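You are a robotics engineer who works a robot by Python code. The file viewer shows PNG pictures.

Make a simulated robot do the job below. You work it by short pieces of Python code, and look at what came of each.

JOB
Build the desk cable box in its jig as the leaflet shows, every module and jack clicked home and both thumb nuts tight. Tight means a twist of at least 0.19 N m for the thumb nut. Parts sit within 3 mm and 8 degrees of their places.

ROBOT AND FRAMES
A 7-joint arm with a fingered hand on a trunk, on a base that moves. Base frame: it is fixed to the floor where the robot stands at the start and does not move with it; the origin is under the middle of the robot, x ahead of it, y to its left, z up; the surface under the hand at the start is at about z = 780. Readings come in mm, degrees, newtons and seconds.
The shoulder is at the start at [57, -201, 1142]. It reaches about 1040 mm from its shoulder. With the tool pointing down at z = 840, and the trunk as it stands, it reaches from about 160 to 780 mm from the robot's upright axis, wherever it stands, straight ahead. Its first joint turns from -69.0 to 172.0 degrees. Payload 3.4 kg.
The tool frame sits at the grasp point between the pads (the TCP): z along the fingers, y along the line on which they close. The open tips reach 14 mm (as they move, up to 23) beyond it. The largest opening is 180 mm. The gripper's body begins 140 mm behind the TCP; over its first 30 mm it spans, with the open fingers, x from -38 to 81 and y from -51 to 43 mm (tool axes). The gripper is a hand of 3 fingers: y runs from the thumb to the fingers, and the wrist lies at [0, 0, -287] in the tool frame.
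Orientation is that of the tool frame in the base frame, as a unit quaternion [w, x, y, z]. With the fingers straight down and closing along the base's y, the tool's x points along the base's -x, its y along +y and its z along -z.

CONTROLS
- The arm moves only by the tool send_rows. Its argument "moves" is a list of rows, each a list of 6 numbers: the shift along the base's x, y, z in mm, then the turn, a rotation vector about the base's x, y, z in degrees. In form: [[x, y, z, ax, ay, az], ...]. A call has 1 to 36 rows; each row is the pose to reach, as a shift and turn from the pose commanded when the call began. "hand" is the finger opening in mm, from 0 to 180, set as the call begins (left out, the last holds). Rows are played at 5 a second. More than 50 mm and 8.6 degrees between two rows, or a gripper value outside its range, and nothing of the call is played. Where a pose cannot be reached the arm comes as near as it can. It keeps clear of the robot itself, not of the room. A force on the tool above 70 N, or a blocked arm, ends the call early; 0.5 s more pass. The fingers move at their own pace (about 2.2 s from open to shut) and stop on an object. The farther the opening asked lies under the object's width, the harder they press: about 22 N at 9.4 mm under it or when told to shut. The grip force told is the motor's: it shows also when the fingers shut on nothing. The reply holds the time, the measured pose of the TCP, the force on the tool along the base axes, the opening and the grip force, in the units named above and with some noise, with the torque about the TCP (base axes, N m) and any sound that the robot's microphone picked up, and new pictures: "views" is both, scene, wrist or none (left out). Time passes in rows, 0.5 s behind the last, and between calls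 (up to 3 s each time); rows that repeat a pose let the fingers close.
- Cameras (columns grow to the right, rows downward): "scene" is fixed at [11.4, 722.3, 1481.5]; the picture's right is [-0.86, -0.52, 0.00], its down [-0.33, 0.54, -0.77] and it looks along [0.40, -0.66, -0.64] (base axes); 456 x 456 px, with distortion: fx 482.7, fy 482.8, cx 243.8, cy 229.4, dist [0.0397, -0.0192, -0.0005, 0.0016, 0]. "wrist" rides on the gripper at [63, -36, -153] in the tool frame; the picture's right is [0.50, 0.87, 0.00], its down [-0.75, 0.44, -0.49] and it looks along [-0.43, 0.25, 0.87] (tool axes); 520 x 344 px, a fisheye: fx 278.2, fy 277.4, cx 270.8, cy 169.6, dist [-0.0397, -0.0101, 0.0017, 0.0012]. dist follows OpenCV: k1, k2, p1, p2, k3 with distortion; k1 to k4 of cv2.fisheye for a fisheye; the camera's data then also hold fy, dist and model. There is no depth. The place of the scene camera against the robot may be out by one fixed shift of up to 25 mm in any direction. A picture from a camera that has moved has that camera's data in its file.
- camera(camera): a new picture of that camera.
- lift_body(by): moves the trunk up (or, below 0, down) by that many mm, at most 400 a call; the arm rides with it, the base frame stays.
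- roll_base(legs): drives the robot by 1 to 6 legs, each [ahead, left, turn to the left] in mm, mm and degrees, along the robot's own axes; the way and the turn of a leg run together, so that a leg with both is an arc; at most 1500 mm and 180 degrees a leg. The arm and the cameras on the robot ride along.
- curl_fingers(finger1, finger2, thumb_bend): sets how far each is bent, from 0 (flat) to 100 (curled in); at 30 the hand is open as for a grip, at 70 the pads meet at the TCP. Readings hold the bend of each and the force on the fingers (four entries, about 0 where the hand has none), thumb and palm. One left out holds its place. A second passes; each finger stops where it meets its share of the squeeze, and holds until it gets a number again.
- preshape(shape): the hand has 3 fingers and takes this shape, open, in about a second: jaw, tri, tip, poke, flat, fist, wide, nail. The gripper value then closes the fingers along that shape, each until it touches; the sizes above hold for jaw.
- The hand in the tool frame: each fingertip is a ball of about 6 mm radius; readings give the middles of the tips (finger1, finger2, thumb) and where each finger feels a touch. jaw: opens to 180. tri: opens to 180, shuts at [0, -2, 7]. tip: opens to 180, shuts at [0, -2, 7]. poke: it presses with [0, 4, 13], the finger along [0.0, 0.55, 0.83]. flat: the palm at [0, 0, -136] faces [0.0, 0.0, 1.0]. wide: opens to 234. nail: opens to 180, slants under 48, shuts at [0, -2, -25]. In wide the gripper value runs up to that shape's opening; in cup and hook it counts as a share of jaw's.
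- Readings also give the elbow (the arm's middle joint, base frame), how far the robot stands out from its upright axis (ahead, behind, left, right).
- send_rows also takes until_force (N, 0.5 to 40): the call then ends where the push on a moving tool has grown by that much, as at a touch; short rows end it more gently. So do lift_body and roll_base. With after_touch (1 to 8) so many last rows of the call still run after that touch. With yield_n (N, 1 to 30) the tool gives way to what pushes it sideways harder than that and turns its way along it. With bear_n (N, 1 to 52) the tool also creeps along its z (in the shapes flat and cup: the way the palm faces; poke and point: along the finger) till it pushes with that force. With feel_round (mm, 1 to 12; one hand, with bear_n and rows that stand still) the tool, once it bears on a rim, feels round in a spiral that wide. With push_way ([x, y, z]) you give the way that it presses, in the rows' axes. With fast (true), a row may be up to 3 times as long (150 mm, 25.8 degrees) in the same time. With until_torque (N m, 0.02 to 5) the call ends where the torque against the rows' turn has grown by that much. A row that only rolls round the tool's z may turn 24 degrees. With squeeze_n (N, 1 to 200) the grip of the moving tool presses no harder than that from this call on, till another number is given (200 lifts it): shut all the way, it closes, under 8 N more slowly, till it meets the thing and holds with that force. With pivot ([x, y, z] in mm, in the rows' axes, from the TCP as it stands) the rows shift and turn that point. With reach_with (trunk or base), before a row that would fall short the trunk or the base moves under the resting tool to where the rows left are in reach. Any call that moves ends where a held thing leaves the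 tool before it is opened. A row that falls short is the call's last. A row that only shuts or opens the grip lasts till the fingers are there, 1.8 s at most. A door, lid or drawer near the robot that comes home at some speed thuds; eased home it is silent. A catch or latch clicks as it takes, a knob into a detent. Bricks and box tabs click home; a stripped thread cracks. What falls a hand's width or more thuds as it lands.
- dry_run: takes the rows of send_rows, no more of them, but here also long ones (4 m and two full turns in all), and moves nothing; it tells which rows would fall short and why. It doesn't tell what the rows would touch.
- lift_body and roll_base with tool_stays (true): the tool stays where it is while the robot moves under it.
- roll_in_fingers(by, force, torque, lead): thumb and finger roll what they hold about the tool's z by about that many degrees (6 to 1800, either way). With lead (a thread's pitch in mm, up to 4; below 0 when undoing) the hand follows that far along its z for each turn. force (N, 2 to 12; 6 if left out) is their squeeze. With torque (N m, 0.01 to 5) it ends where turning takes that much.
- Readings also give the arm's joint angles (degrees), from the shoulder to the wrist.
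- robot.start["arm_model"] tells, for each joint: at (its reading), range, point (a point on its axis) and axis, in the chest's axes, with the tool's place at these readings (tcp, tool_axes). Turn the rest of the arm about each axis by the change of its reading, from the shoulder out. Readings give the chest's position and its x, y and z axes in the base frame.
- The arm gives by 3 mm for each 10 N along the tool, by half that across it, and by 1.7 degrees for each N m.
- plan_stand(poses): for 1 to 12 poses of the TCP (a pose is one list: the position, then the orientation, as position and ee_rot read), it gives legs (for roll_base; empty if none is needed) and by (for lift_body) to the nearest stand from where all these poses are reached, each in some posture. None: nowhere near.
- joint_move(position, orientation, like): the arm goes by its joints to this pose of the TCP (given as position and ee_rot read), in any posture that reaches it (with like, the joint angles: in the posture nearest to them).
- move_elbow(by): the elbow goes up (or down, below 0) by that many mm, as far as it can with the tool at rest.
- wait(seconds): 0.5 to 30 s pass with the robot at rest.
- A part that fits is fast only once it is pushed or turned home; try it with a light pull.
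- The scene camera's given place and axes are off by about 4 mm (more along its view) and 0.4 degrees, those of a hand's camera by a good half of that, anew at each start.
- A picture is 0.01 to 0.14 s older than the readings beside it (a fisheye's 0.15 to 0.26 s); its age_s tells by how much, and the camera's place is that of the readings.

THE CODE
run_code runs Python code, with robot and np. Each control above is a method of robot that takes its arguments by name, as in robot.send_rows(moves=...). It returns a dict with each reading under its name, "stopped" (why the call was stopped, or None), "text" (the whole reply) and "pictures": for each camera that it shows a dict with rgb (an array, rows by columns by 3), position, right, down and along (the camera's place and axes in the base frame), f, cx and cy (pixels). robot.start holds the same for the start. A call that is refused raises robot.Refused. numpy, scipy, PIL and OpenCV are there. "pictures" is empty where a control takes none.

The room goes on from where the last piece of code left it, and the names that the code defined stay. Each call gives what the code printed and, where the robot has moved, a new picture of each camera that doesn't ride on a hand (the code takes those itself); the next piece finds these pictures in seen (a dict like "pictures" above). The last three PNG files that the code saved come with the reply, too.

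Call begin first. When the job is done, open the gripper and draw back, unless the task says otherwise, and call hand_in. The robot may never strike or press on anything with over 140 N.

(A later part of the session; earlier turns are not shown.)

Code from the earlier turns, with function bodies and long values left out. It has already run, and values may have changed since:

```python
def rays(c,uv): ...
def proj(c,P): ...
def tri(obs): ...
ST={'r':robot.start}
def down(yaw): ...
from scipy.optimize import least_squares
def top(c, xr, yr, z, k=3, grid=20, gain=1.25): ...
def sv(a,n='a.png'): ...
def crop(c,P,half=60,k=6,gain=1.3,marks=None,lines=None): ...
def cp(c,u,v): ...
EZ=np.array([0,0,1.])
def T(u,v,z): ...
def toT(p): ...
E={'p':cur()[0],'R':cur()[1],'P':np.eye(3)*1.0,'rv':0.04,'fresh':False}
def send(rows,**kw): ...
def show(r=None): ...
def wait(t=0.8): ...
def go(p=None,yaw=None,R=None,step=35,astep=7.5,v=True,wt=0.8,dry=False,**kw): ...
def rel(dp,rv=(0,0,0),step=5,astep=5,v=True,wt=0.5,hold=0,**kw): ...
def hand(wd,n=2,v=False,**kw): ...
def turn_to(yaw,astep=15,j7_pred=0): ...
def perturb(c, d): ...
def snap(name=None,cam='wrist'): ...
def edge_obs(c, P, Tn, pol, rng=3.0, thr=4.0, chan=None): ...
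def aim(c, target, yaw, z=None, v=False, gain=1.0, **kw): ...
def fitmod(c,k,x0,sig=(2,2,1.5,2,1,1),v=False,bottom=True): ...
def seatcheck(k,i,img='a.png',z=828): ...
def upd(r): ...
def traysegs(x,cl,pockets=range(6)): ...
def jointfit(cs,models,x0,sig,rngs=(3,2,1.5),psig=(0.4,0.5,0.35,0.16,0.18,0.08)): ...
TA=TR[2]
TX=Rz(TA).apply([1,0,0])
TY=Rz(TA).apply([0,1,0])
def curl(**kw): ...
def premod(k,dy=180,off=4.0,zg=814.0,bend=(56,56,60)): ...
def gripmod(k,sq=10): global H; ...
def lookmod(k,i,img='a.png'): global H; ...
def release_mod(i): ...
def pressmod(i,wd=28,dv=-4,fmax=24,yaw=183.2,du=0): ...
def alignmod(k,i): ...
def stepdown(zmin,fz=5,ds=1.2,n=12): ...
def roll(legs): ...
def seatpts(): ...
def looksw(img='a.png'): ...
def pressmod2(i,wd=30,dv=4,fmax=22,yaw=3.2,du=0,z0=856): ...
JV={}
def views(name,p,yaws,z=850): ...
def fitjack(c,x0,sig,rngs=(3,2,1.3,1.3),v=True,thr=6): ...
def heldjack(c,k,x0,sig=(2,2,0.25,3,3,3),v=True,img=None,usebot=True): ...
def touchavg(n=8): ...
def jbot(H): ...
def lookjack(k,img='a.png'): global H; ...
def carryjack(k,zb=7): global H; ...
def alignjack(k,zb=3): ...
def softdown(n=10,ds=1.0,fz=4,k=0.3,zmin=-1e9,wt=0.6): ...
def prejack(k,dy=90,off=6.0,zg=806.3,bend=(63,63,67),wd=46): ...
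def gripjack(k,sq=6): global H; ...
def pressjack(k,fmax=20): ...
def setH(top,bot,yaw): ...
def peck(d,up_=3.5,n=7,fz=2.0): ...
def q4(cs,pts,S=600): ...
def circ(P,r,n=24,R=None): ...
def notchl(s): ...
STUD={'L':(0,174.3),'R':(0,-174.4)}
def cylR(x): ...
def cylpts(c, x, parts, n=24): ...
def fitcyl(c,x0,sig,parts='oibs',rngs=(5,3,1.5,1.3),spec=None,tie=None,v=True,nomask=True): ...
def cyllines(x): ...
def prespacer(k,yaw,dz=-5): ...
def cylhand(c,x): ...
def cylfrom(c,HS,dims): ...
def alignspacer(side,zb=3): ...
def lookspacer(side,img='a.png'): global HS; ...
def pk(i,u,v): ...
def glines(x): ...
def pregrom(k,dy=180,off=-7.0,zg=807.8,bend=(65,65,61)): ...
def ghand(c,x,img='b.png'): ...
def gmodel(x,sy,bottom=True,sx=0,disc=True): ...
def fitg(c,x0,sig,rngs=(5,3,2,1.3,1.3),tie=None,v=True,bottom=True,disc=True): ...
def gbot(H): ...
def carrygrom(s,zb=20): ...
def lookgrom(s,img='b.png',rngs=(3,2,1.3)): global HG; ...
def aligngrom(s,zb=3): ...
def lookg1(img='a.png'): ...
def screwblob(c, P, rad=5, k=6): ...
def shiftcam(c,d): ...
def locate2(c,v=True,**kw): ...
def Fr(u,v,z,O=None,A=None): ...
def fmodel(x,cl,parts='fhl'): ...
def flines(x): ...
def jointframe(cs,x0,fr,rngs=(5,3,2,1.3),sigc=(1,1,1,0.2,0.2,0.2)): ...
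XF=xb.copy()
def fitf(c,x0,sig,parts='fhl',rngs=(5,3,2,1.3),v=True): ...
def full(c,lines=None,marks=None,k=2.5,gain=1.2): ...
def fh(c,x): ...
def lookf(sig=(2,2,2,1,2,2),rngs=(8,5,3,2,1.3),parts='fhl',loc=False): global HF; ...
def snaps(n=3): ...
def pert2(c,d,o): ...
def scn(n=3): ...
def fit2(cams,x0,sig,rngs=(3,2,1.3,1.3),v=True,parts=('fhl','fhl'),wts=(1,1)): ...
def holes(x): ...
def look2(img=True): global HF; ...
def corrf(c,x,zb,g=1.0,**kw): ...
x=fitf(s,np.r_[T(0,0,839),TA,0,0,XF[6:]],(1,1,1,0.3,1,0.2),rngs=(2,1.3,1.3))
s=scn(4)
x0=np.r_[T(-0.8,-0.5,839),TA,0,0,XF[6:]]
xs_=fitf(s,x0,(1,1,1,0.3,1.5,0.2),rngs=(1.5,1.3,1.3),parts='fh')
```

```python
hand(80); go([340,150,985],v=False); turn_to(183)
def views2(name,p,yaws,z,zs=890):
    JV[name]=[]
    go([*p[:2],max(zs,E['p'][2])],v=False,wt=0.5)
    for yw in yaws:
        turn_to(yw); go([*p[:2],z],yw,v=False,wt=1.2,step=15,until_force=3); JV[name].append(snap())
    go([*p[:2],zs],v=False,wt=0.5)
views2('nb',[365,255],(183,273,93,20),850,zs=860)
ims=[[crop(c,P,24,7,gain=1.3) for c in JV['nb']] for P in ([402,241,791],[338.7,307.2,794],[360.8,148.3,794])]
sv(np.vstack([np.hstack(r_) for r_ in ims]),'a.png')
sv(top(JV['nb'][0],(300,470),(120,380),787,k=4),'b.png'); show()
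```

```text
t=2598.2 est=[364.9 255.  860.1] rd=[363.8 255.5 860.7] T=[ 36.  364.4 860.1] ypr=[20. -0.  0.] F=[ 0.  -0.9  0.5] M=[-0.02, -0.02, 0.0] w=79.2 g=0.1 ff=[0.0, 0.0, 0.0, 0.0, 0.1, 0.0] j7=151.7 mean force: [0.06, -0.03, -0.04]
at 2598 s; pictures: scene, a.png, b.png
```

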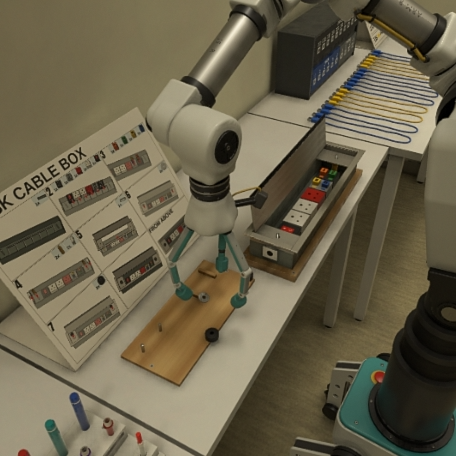

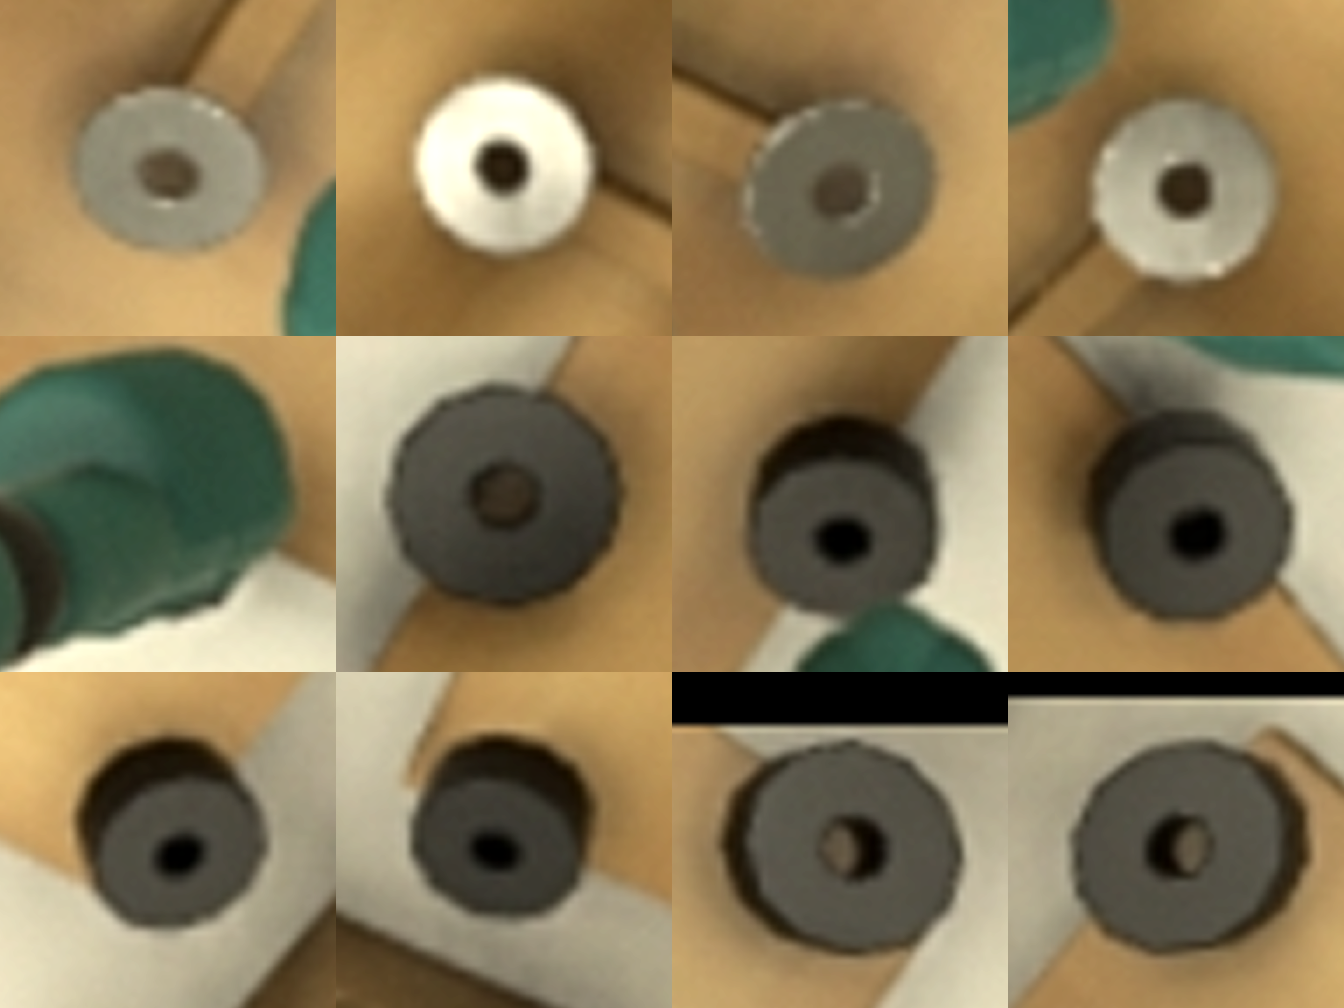

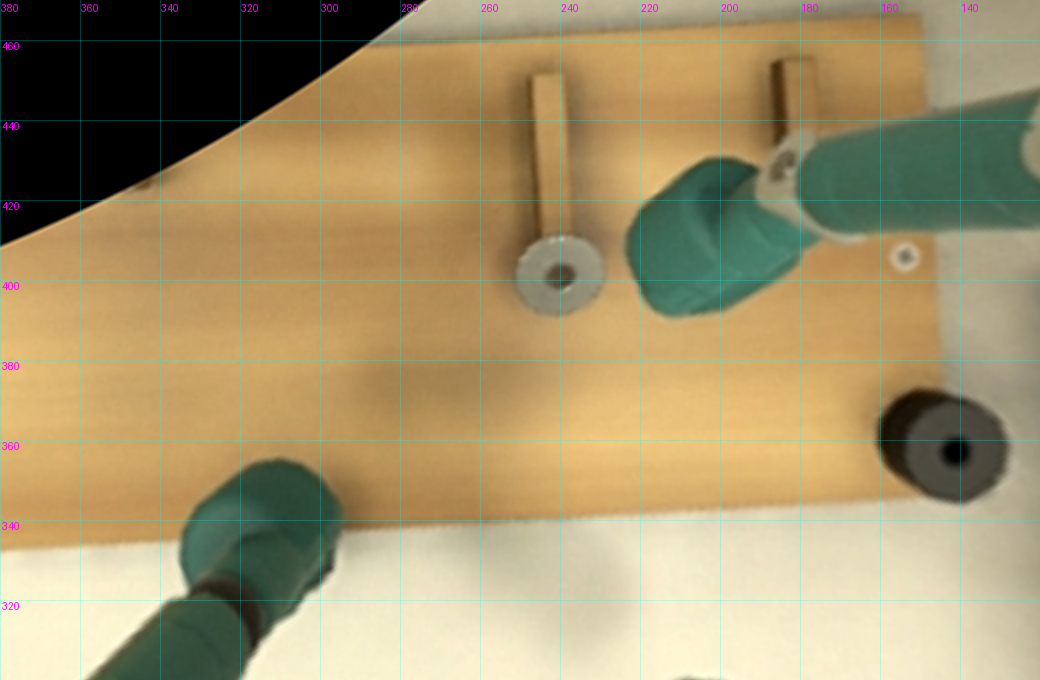

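```python
def jointcyl(cs,x0,fr,parts='oi',rngs=(5,3,2,1.3),pol=None,sigc=0.8,chan=None):
    x=np.array(x0,float); x0=x.copy(); D=np.zeros((len(cs),3)); fr=np.array(fr); pol=pol or {}
    for it,rg in enumerate(rngs):
        pp=parts if it else parts.replace('b','').replace('s','')
        ob=[]
        for c,d in zip(cs,D):
            c2=perturb(c,np.r_[d,0,0,0]); M=cylpts(c,x,pp); ob.append({p:edge_obs(c2,M[p][0],M[p][1],M[p][2]*pol.get(p,0),rng=rg,thr=4,chan=(chan or {}).get(p)) for p in pp})
        def f(z):
            y=x.copy(); y[fr]=z[:len(fr)]; DD=z[len(fr):].reshape(-1,3); e=[]
            for c,d,o in zip(cs,DD,ob):
                M=cylpts(c,y,pp); c2=perturb(c,np.r_[d,0,0,0]); e+=[np.sum((proj(c2,M[p][0])-o[p][0])*o[p][1],1)[o[p][2]] for p in pp]
            e=np.concatenate(e); s_=max(0.4,rg/3)
            return np.r_[0.4*DD.ravel()/sigc,0.02*(y-x0)[fr],np.sign(e)*s_*np.sqrt(np.log1p((e/s_)**2))]
        o=least_squares(f,np.r_[x[fr],D.ravel()]); x[fr]=o.x[:len(fr)]; D=o.x[len(fr):].reshape(-1,3)
    print(np.round(x,2).tolist(),'res',np.abs(o.fun[D.size+len(fr):]).mean().round(2),D.round(1).tolist())
    return x,[perturb(c,np.r_[d,0,0,0]) for c,d in zip(cs,D)]
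cs=JV['nb']
WCH={'o':(-0.8,0,1.0),'i':(0.4,0.4,0.4)}
xw2,c_w=jointcyl(cs,[402,241,792,0,-10,10.7,3.4,2],[0,1,2,3,4,5,6],pol={'o':-1,'i':1},chan=WCH)
xn1,c_1=jointcyl(cs[1:],[338.7,307.2,800,0,0,12.3,3.5,13],[0,1,2,3,4,5,6,7],parts='oib',pol={'b':1},chan={'b':(.4,.4,.2)})
xn2,c_2=jointcyl(cs,[360.8,148.3,800,0,0,12.3,3.5,13],[0,1,2,3,4,5,6,7],parts='oib',pol={'b':1},chan={'b':(.4,.4,.2)})
ims=[[crop(c,x_[:3],24,7,gain=1.3,lines=cyllines(x_)) for c in cc] for cc,x_ in ((c_w,xw2),(c_1[:1]+c_1,xn1),(c_2,xn2))]
sv(np.vstack([np.hstack(r_) for r_ in ims]),'a.png')
```

```text
[401.45, 242.22, 793.87, 1.43, -22.83, 10.98, 3.31, 2.0] res 0.13 [[-0.5, 0.5, 0.2], [1.1, 0.2, 0.3], [-0.3, -0.1, -0.0], [-0.4, -0.6, -0.4]]
[337.65, 308.7, 800.5, 0.16, -1.87, 12.2, 3.49, 10.56] res 0.19 [[0.8, 0.1, -0.9], [-0.5, 0.1, 0.4], [-0.6, -0.3, 0.5]]
[360.3, 149.46, 798.86, 2.0, -0.76, 12.3, 3.36, 10.46] res 0.18 [[-0.6, 0.3, 0.2], [1.0, 0.1, 0.1], [0.2, 0.3, -0.3], [-0.6, -0.7, -0.0]]
at 2598 s; pictures: a.png
```

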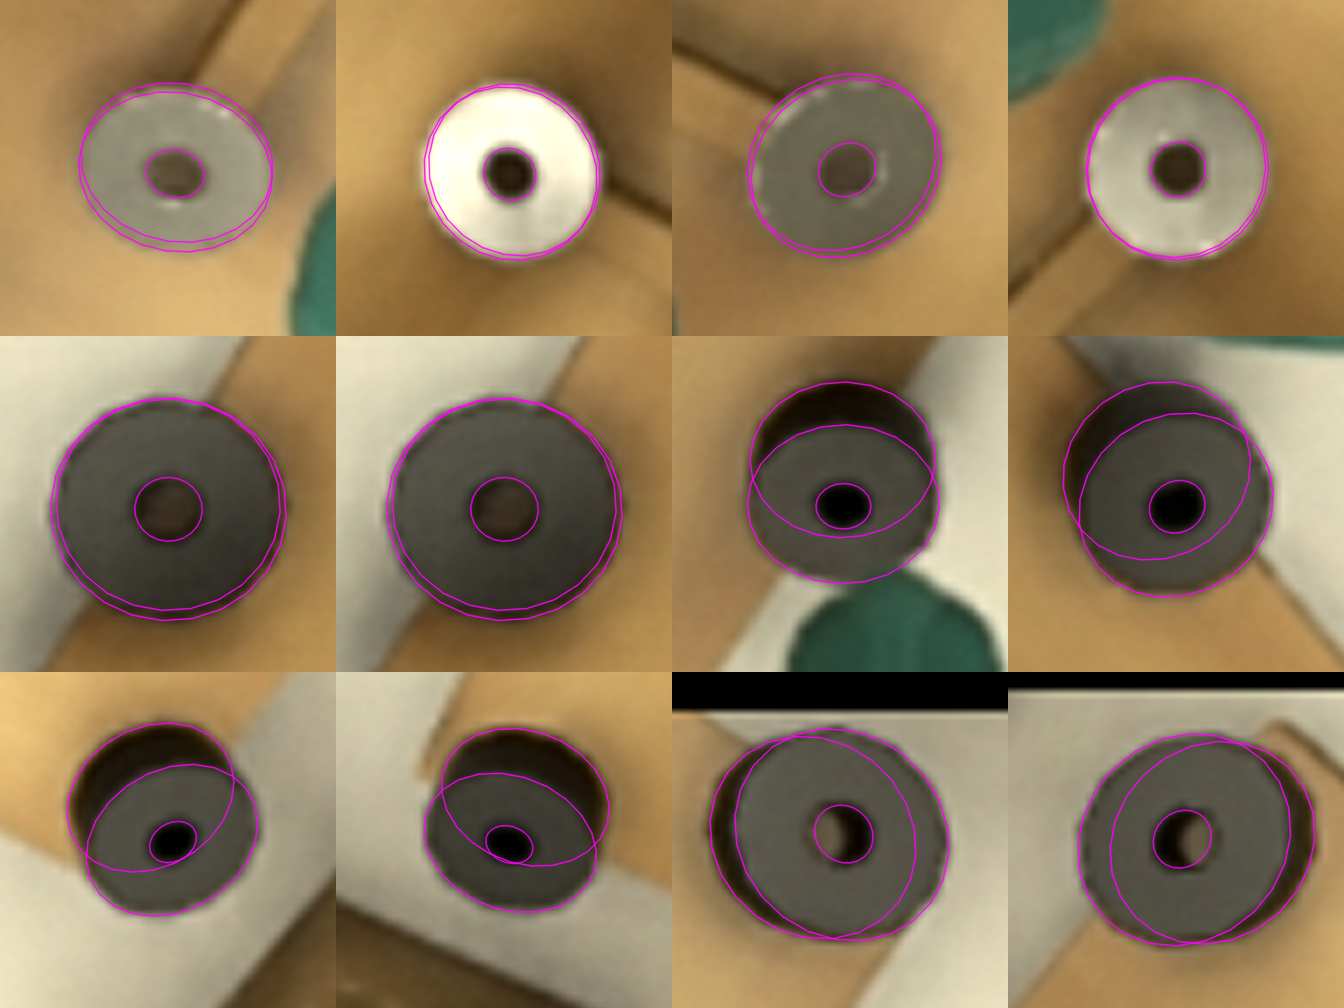

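```python
WD=[11.0,3.3,1.8]
go([365,255,990],v=False); turn_to(273); go([450,60,1000],v=False,wt=0.5); go([560,-34,1000],v=False,wt=0.5); go([560,-34,850],273,step=20,until_force=3)
upd(robot.preshape(shape='nail')); wait(0.5); hand(32,n=6,squeeze_n=5); wait(0.8); print(np.mean([wait(0.5)['fingertips'] for i in range(4)],0),ST['r']['bend'])
c=snap(); s=scn(); p,R=c['pose']; tips=[p+R.apply(t) for t in ST['r']['fingertips']]
sv(full(c,[circ(t,6) for t in tips]+[circ([565.4,-34.2,783],11)]),'a.png'); sv(crop(s,p+[0,0,70],55,9,gain=1.4,marks=tips),'b.png'); show()
```

```text
t=2618.7 est=[560.  -33.9 850.1] rd=[560.4 -33.2 850.8] T=[214.9  65.2 850.1] ypr=[-87.   0.  -0.] F=[-0.4  0.3 -0.5] M=[0.02, 0.03, 0.01] w=79.2 g=0.0 ff=[0.0, 0.0, 0.0, 0.0, 0.0, 0.0] j7=-122.1 mean force: [-0.2, 0.03, -0.03]
[[ 18.9  11.8 -25. ]
 [-18.9  11.2 -24.9]
 [ -0.6 -22.2 -25.5]] [68.0, 68.0, 48.0]
t=2626.4 est=[560.  -33.9 850.1] rd=[560.5 -33.2 850.8] T=[214.9  65.2 850.1] ypr=[-87.   0.  -0.] F=[-0.8 -0.6 -0.3] M=[0.0, -0.02, -0.01] w=32.6 g=0.0 ff=[0.0, 0.0, 0.0, 0.0, 0.0, 0.0] j7=-122.1 mean force: [-0.16, -0.23, 0.47]
at 2626 s; pictures: scene, a.png, b.png
```

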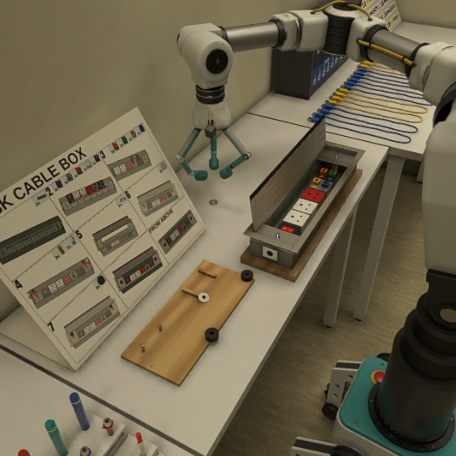

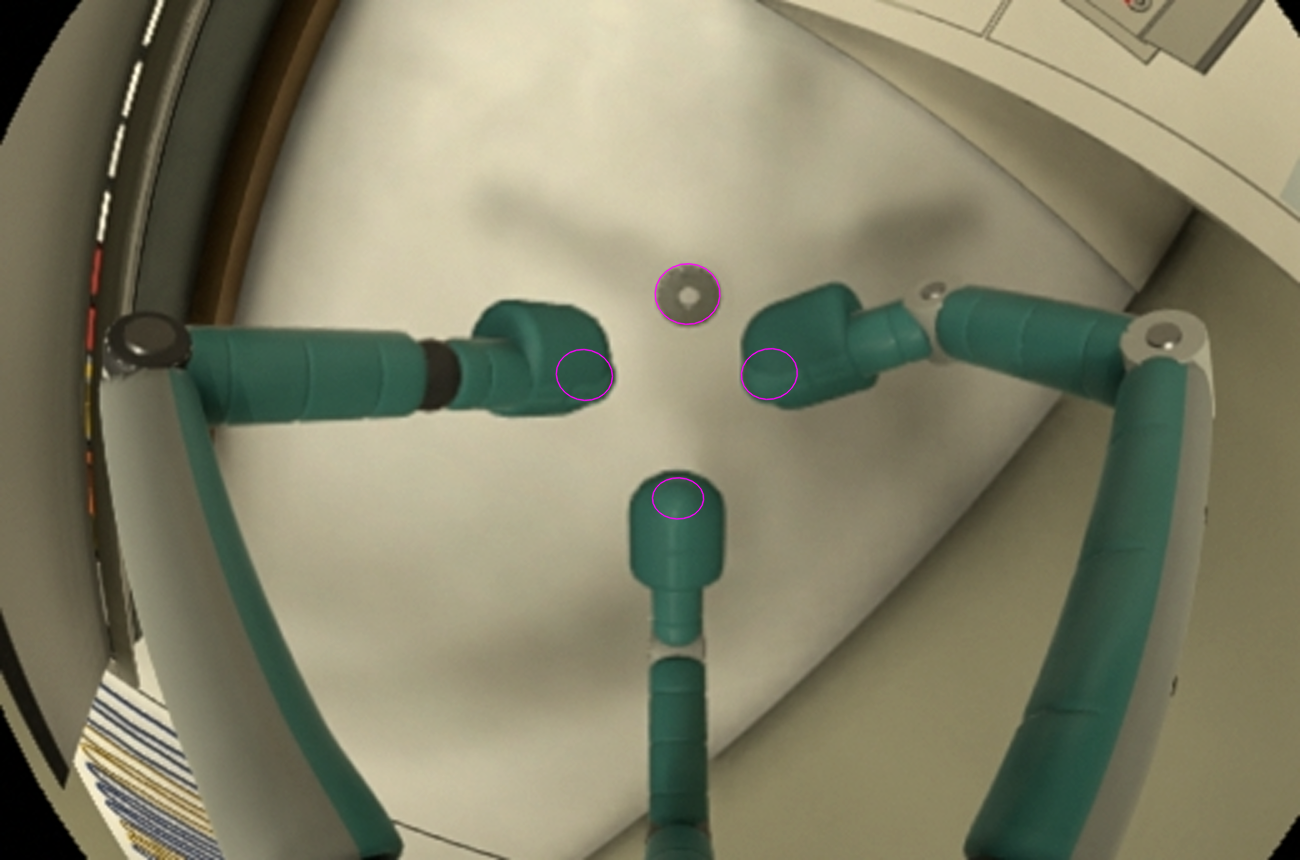

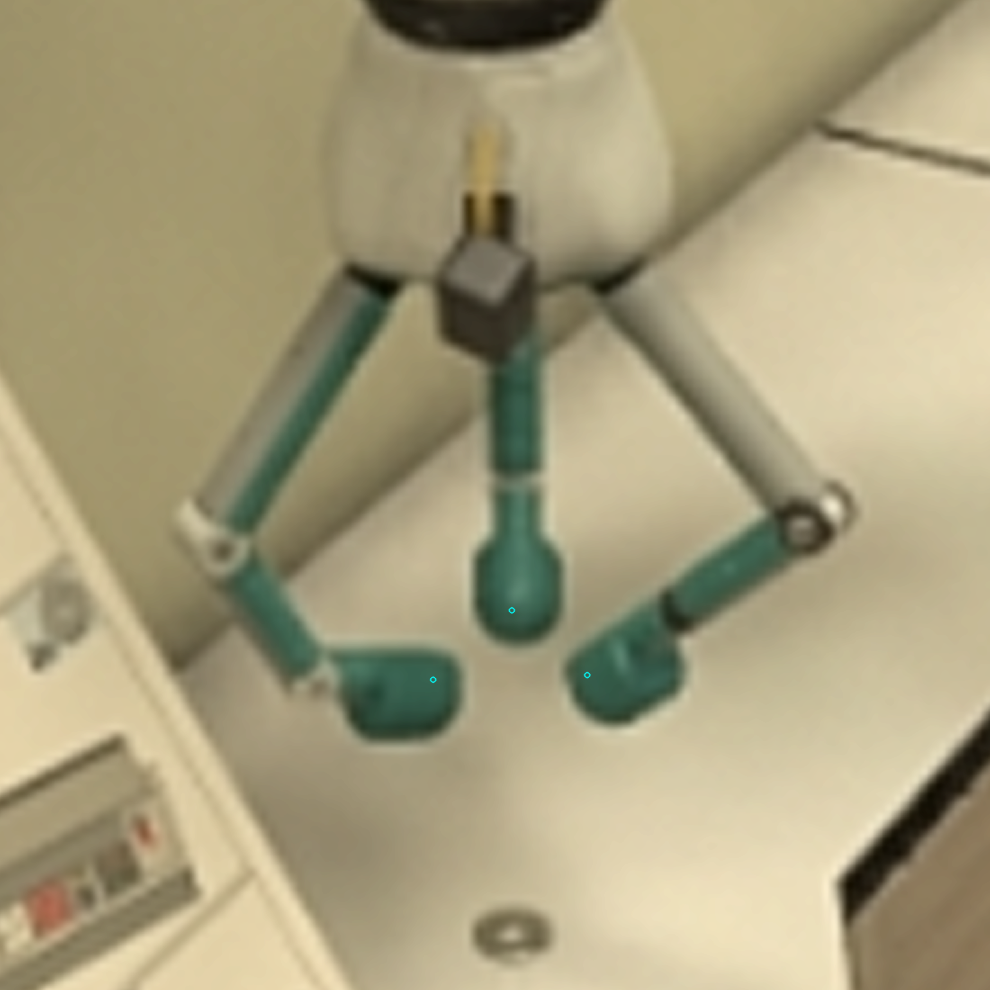

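```python
upd(robot.preshape(shape='tri')); wait(0.5); hand(34,n=8,squeeze_n=6); wait(0.8); print(ST['r']['fingertips'],ST['r']['bend'])
c=snap(); s=scn(); p,R=c['pose']; tips=[p+R.apply(t) for t in ST['r']['fingertips']]
sv(full(c,[circ(t,6) for t in tips]),'b.png'); sv(crop(s,p+[0,0,50],55,9,gain=1.4,marks=tips),'c.png'); CK=(c,s)
WSPEC={'o':(None,0),'i':(None,0)}
W1=np.r_[565.4,-34.2,783.2,0,0,WD]
go([*W1[:2],815],273,v=False,step=8,until_force=2.5,wt=1)
c=snap(); W1=fitcyl(c,W1,(3,3,0.05,0,0,0.3,0.3,0),parts='oi',spec=WSPEC); aim(c,W1[:3],273,wt=0.5)
go([*E['p'][:2],800],v=False,step=3,until_force=2,wt=1)
for j in range(3):
    c=snap(); W1=fitcyl(c,W1,(3,3,0.05,0,0,0,0,0),parts='oi',spec=WSPEC); d=W1[:3]-c['pose'][0]; print(d)
    if np.hypot(*d[:2])<0.7: break
    aim(c,W1[:3],273,wt=0.8,gain=0.8)
sv(crop(c,W1[:3],50,8,lines=cyllines(W1),gain=1.2),'a.png'); show()
```

```text
[[20.0, 11.0, 6.7], [-19.4, 12.1, 7.7], [-0.2, -23.8, 7.5]] [63.0, 62.0, 62.0]
cyl [565.33, -34.35, 783.2, 0.0, 0.0, 11.2, 3.08, 1.8] {'o': 23, 'i': 24} res 0.15
cyl [565.85, -33.56, 783.2, 0.0, 0.0, 11.2, 3.08, 1.8] {'o': 24, 'i': 24} res 0.19
[ -0.9   0.8 -16.7]
cyl [564.87, -34.86, 783.2, 0.0, 0.0, 11.2, 3.08, 1.8] {'o': 24, 'i': 24} res 0.19
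[ -0.7  -0.6 -17.1]
cyl [565.09, -34.46, 783.2, 0.0, 0.0, 11.2, 3.08, 1.8] {'o': 24, 'i': 24} res 0.18
[ -0.    0.3 -16.9]
t=2641.9 est=[565.8 -34.9 800. ] rd=[564.8 -33.8 800.3] T=[220.6  63.8 800. ] ypr=[-87.2   0.   -0. ] F=[0.6 0.3 0.5] M=[-0.01, 0.02, 0.01] w=33.6 g=0.0 ff=[0.0, 0.1, 0.0, 0.1, 0.0, 0.0] j7=-123.0 mean force: [-0.26, 0.26, -0.05]
at 2642 s; pictures: scene, b.png, c.png, a.png
```

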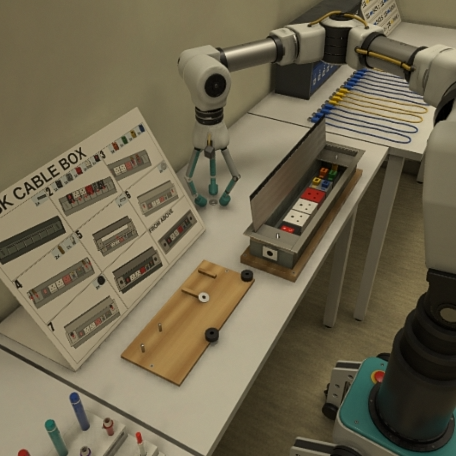

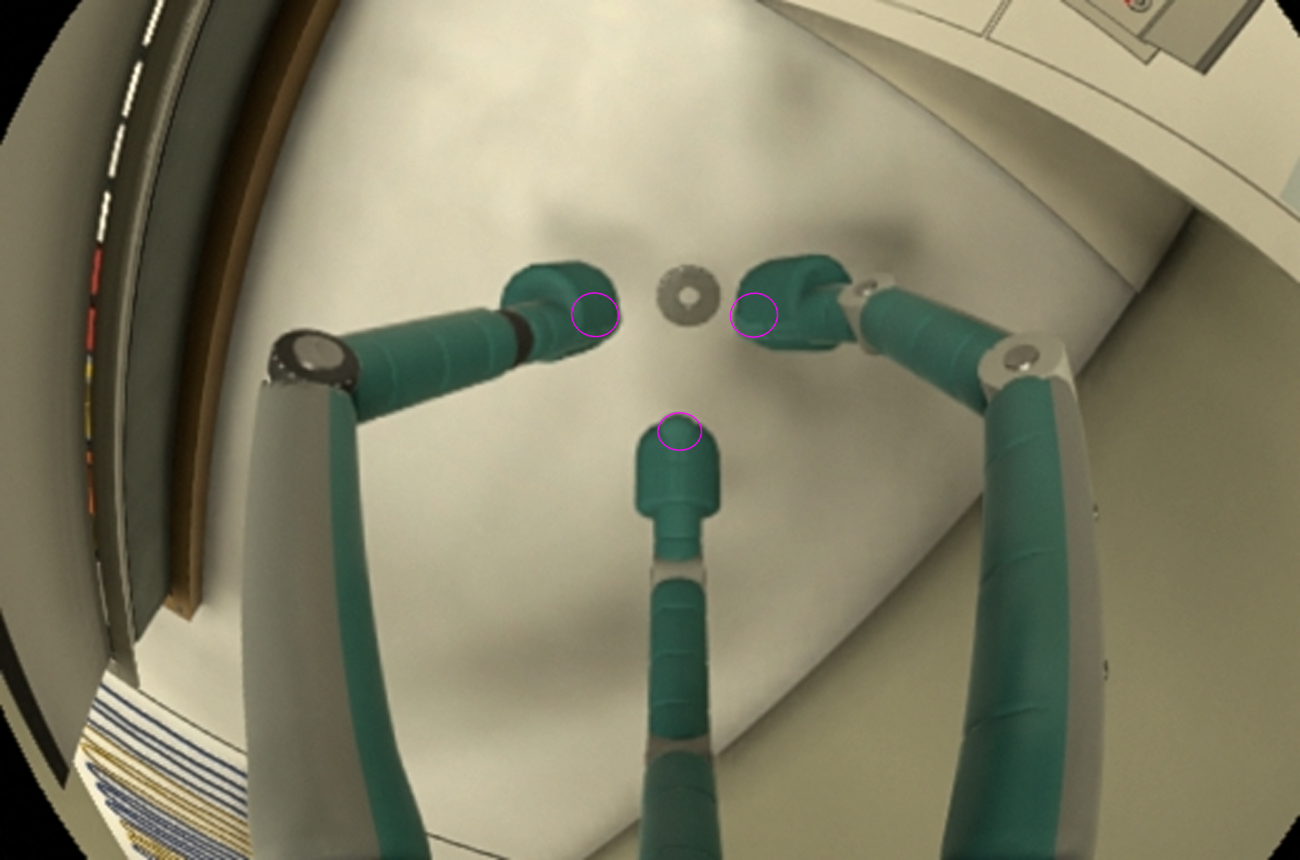

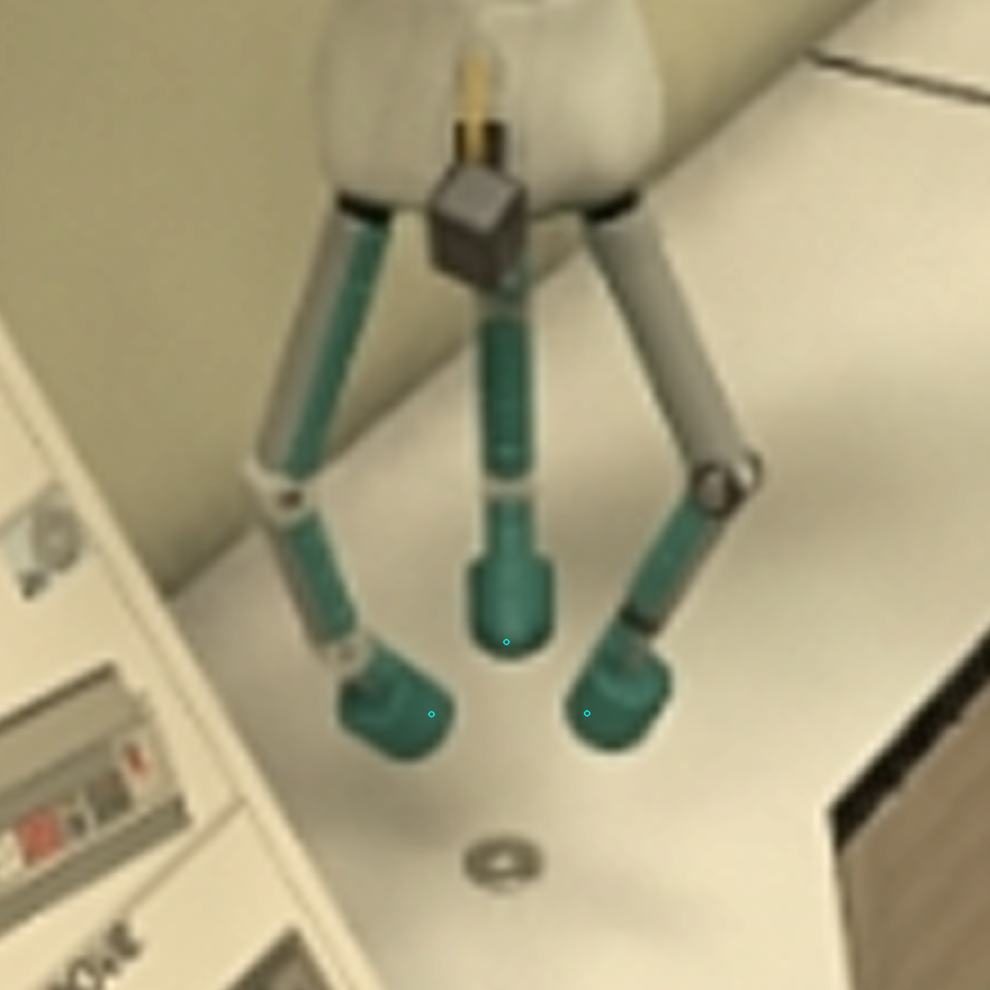

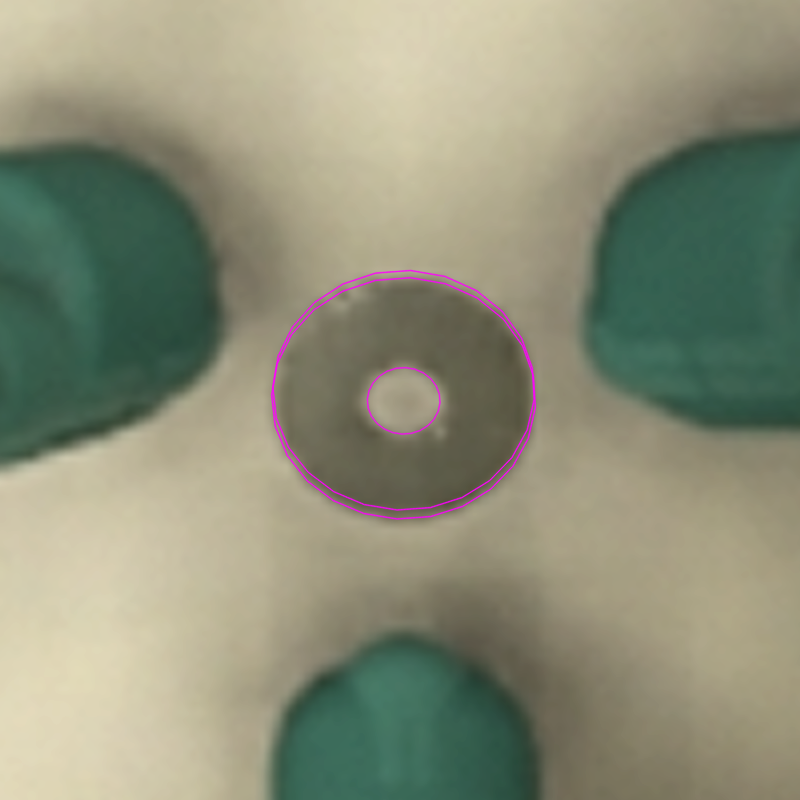

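```python
c_,s_=CK; p,R=c_['pose']
for nm,a,b in (('thumb knuckle',(318,352),(715,489)),('f1 knuckle',(1021,358),(290,497)),('f1 distal',(866,293),(343,653)),('thumb base',None,None)):
    if a is None: continue
    q,res=tri([(c_,((a[0]+0.5)/2.5-0.5,(a[1]+0.5)/2.5-0.5)),cp(s_,*b)]); t=R.inv().apply(q-p); dr=np.array([0,-1,0]) if 'thumb' in nm else np.array([0.866,0.5,0]); print(nm,t,'radial',t@dr,res)
hand(29,n=3); wait(0.5)
softdown(9,ds=1,fz=4); show(); print(ST['r']['fingertips'])
r=send([[0]*6]*8,hand=0,squeeze_n=5,bear_n=4); wait(0.5); show(); print(ST['r']['fingertips'])
c=snap(); sv(crop(c,W1[:3],50,8,gain=1.2),'a.png')
rel([0,0,12],step=3,wt=0.8); print(ST['r']['fingertips'])
c=snap(); sv(crop(c,W1[:3]+[0,0,8],50,8,gain=1.2),'b.png')
```

```text
thumb knuckle [  5.5 -65.2 -73.2] radial 65.16484321216876 [1.4 1.4]
f1 knuckle [ 57.2  23.  -75.1] radial 61.00971734541391 [0.4 0.4]
f1 distal [ 44.6  19.7 -23.7] radial 48.48245410713673 [0. 0.]
799.0 [566.4, -32.7, 799.0] [ 0.3 -0.1 -0.1] [0.1, 0.0] 0.0
798.0 [564.9, -33.6, 798.1] [ 0.2 -0.2  0.5] [0.0, 0.1] 0.0
797.0 [566.5, -34.2, 797.0] [0.2 0.3 0. ] [0.0, 0.0] 0.0
796.0 [565.8, -35.3, 794.5] [ 0.3 -0.1  0.6] [0.0, 0.7] 0.0
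794.9 [565.3, -35.1, 794.0] [0.3 0.  2.5] [0.4, 0.9] 0.9
793.9 [564.3, -33.6, 794.3] [ 0.2 -0.2  6.3] [0.8, 3.9] 1.8
t=2650.1 est=[565.8 -34.7 793.9] rd=[564.3 -33.6 794.3] T=[220.6  64.  793.9] ypr=[-87.1   0.   -0. ] F=[0.6 0.1 6.8] M=[-0.08, 0.02, 0.0] w=27.6 g=0.1 ff=[0.8, 3.9, 0.1, 0.0, 1.8, 0.0] j7=-123.2 mean force: [0.17, -0.24, 6.3] | touch: [[18.3, 10.5, 15.0], [-17.9, 9.5, 15.5], [0.2, -23.4, 15.4]]
[[18.1, 9.8, 7.3], [-17.8, 10.3, 6.6], [-0.7, -21.5, 8.0]]
t=2652.4 est=[565.8 -34.7 794.8] rd=[565.4 -32.7 794.8] T=[220.6  64.  794.8] ypr=[-87.1   0.   -0. ] F=[-0.5 -0.7  3.8] M=[0.0, -0.02, 0.0] w=5.7 g=5.3 ff=[6.5, 6.6, 0.0, 0.0, 7.0, 0.0] j7=-123.1 mean force: [-0.01, -0.18, 3.05] | touch: [[10.7, 3.3, 13.8], [-10.5, 4.8, 14.4], [3.8, -10.1, 14.0]]
[[9.9, 6.0, 8.3], [-9.7, 6.1, 7.7], [0.0, -8.5, 8.8]]
t=2654.4 est=[565.7 -34.7 805.7] rd=[564.9 -34.1 805.7] T=[220.6  64.1 805.7] ypr=[-87.1   0.   -0. ] F=[-0.3 -0.1  0.4] M=[0.01, 0.0, -0.02] w=5.7 g=5.4 ff=[5.7, 6.1, 0.0, 0.0, 6.2, 0.0] j7=-122.9 mean force: [-0.11, 0.08, -0.23] | touch: [[10.4, 4.8, 13.7], [-10.5, 4.9, 15.2], [2.9, -10.1, 14.7]]
[[9.3, 6.4, 7.5], [-9.7, 6.1, 7.7], [0.0, -8.5, 8.8]]
at 2654 s; pictures: scene, a.png, b.png
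```

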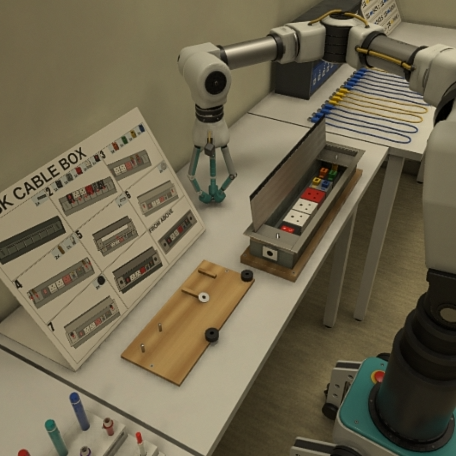

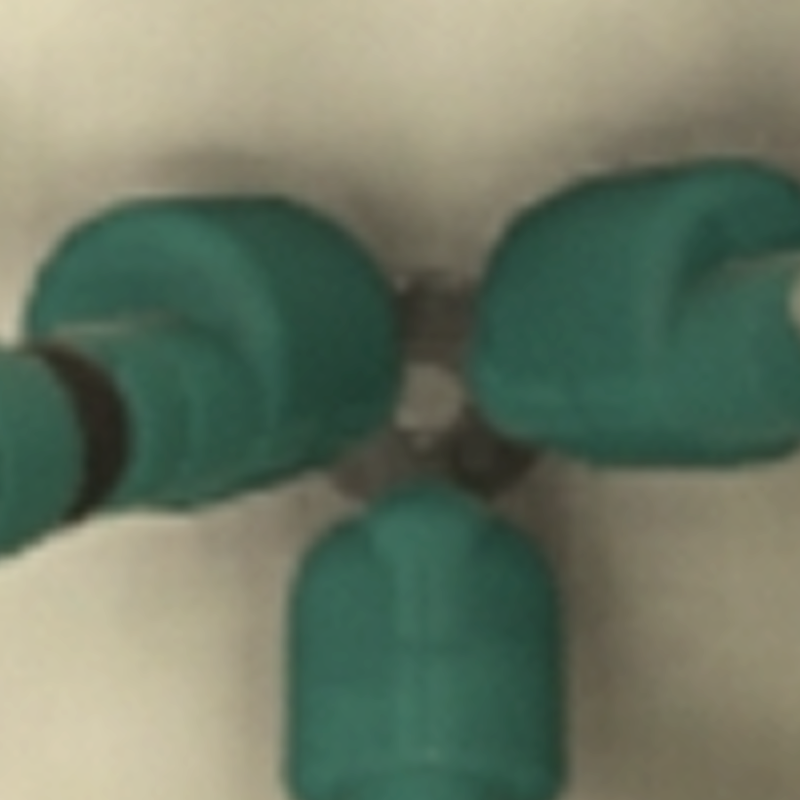

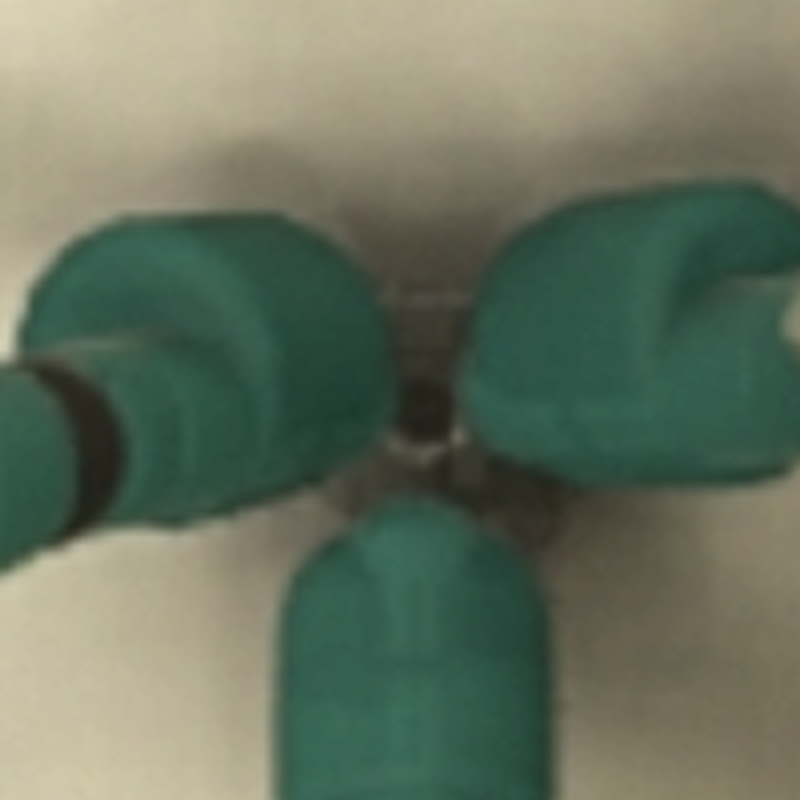

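```python
def handpt(c,uv,zt):
    p,R=c['pose']; o=R.inv().apply(c['position']-p); d=R.inv().apply(rays(c,uv)[0]); return o+d*(zt-o[2])/d[2]
print(handpt(*cp(c,424,410),13.3))
rel([0,0,25],step=5,wt=0.8,v=False)
c=snap(); p,R=c['pose']; HW=np.array([0,0.9,13.3]); P=p+R.apply(HW)
sv(np.hstack([crop(c,P,28,11,gain=1.5),crop(c,P,28,11,gain=1.5,lines=[circ(P,3.3),circ(P,11)])]),'b.png')
go([*E['p'][:2],985],v=False,step=15); go(T(-3,-174.4,985),273.2,v=False,step=20); tg=T(*STUD['R'],852.5+40)-down(273.2).apply(HW); go(tg,273.2,step=6,until_force=2,wt=1.2)
def lookw(side,img='a.png',half=34):
    c=locate2(snap(),maxd=150,rngs=(0,0)); p,R=c['pose']; P=p+R.apply(HW); e=toT(P)-[*STUD[side],852.5]; print('washer top - stud top',e.round(2),ST['r']['mean force'])
    L=[circ(P,3.3),circ(P,11),circ(T(*STUD[side],852.5),3),circ(T(*STUD[side],841.5),3)]
    k=int(330/half); sv(np.hstack([crop(c,P,half,k,gain=1.5),crop(c,P,half,k,gain=1.5,lines=L)]),img); return c,e
c,e=lookw('R')
```

```text
[ 0.1  1.3 13.3]
t=2669.6 est=[ 357.8 -284.8  905.8] rd=[ 358.  -283.4  905.9] T=[  -0.9 -174.2  905.8] ypr=[-86.8   0.   -0. ] F=[-1.2  0.  -0.2] M=[0.02, 0.0, 0.01] w=5.6 g=5.3 ff=[5.5, 5.5, 0.0, 0.0, 5.7, 0.0] j7=-131.7 mean force: [-0.02, 0.09, -0.04] | touch: [[10.1, 5.1, 14.7], [-11.3, 4.9, 15.0], [2.3, -8.5, 14.1]]
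locate [-0.76, -1.15, -0.62, -0.13, 0.02, 0.01] edges 0 0 pts 7 0.12
washer top - stud top [-0.3  0.6 40.2] [-0.02, 0.09, -0.04]
at 2670 s; pictures: scene, b.png, a.png
```

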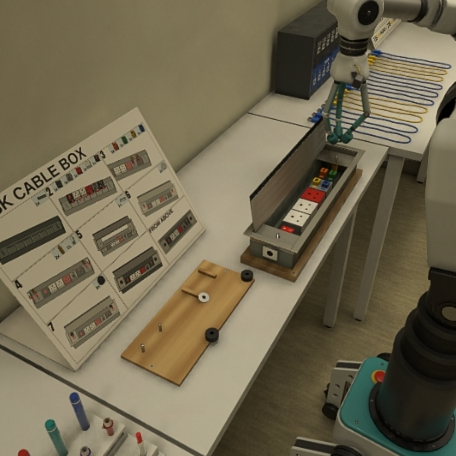

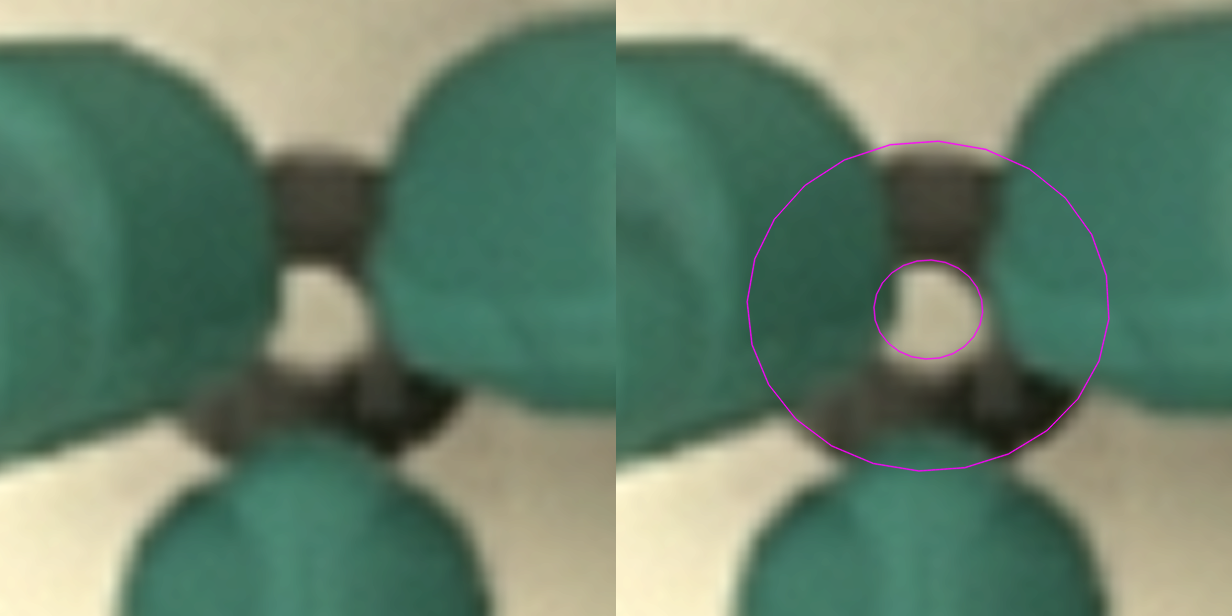

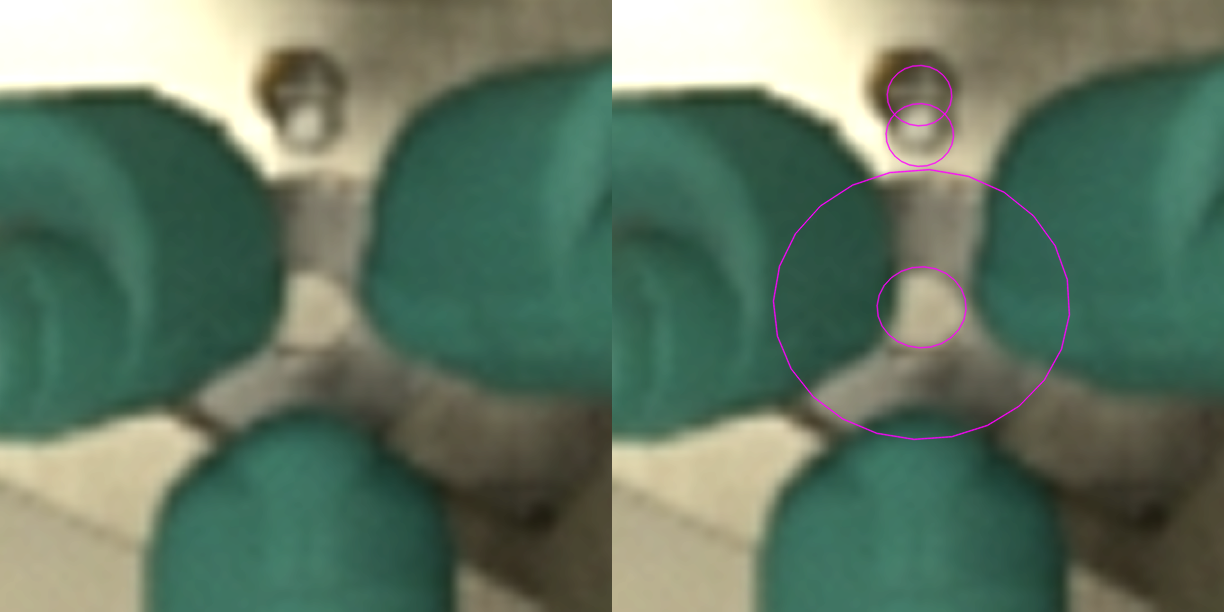

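```python
HW=np.array([-0.5,1.35,13.3])
def alignw(side,zb=5,off=(0,0)):
    for j in range(4):
        c,e=lookw(side); e[:2]-=off
        if j and np.hypot(*e[:2])<0.45 and abs(e[2]-zb)<1.5: break
        g=1 if j==0 else 0.7
        rel(-g*(e[0]*TX+e[1]*TY)+(zb-e[2])*EZ,step=2,until_force=1.5,wt=1.0,v=False)
    return c,e
c,e=alignw('R',5); show()
```

```text
locate [-0.77, -1.14, -0.64, -0.13, 0.02, 0.01] edges 0 0 pts 7 0.13
washer top - stud top [ 0.1  0.1 40.2] [-0.02, 0.09, -0.04]
locate [-0.88, 0.42, -0.58, -0.04, 0.0, 0.03] edges 0 0 pts 6 0.16
washer top - stud top [ 0.2 -0.7  4.1] [0.22, 0.09, 0.11]
screws [[-4.0, 0.5]] locate [4.04, -0.17, -1.08, -0.11, -0.05, 0.01] edges 0 0 pts 7 0.16
washer top - stud top [ 0.5 -1.1  4.2] [0.03, -0.3, -0.1]
locate [0.86, -1.23, -0.99, -0.12, -0.04, -0.01] edges 0 0 pts 7 0.14
washer top - stud top [0.  0.4 5.3] [-0.29, 0.04, -0.21]
t=2677.6 est=[ 357.3 -283.9  872. ] rd=[ 358.7 -283.9  871.9] T=[  -1.3 -173.3  872. ] ypr=[-86.8   0.   -0. ] F=[ 0.8 -0.2  0.3] M=[0.0, 0.0, -0.01] w=5.6 g=5.0 ff=[5.5, 5.6, 0.0, 0.0, 5.7, 0.1] j7=-132.1 mean force: [-0.29, 0.04, -0.21] | touch: [[9.6, 4.7, 15.1], [-11.5, 4.8, 14.6], [2.4, -9.3, 14.7]]
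at 2678 s; pictures: scene, a.png
```

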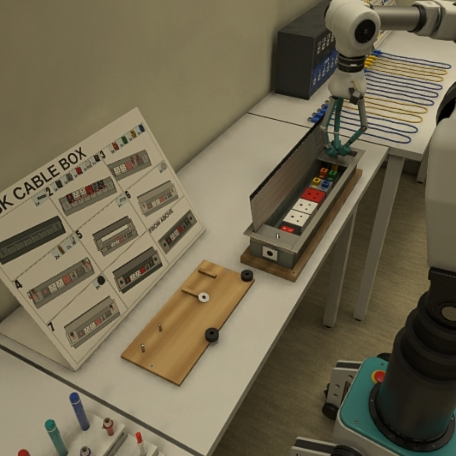

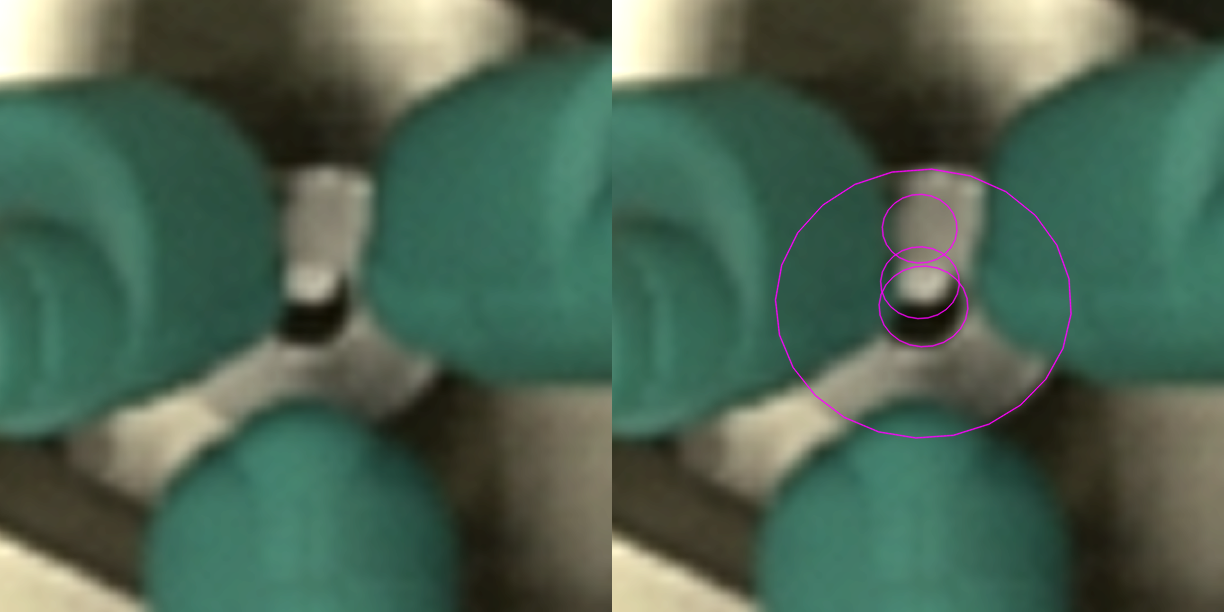

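```python
softdown(10,ds=1,fz=1.5); c,e=lookw('R')
```

```text
871.0 [356.5, -284.3, 870.8] [0.1 0.1 0.2] [5.5, 5.6] 5.7
870.0 [356.5, -284.3, 870.8] [ 0.1 -0.2 -0.5] [5.5, 5.6] 5.7
869.0 [357.3, -284.5, 868.5] [0.2 0.  0.1] [5.5, 5.7] 5.7
868.0 [357.7, -282.7, 868.0] [ 0.1 -0.2  0.2] [5.6, 5.5] 5.8
867.1 [358.2, -283.0, 867.7] [-0.2 -0.1  0.3] [5.4, 5.6] 5.7
866.0 [357.7, -283.9, 865.2] [-0.3 -0.  -0.2] [5.5, 5.7] 5.8
865.0 [356.4, -283.8, 865.8] [0.2 0.1 0.1] [5.5, 5.7] 5.8
864.1 [355.6, -284.3, 865.2] [ 0.9 -0.6  0.3] [5.6, 5.6] 5.8
863.0 [357.7, -283.8, 861.9] [-0.7 -0.  -0. ] [5.5, 5.6] 5.9
862.0 [357.6, -284.4, 861.0] [-0.2 -0.1  0. ] [5.6, 5.6] 5.9
locate [0.47, -0.3, -1.04, -0.09, -0.03, -0.01] edges 0 0 pts 7 0.15
washer top - stud top [-0.5  0.6 -3.8] [-0.17, -0.1, 0.0]
at 2688 s; pictures: scene, a.png
```

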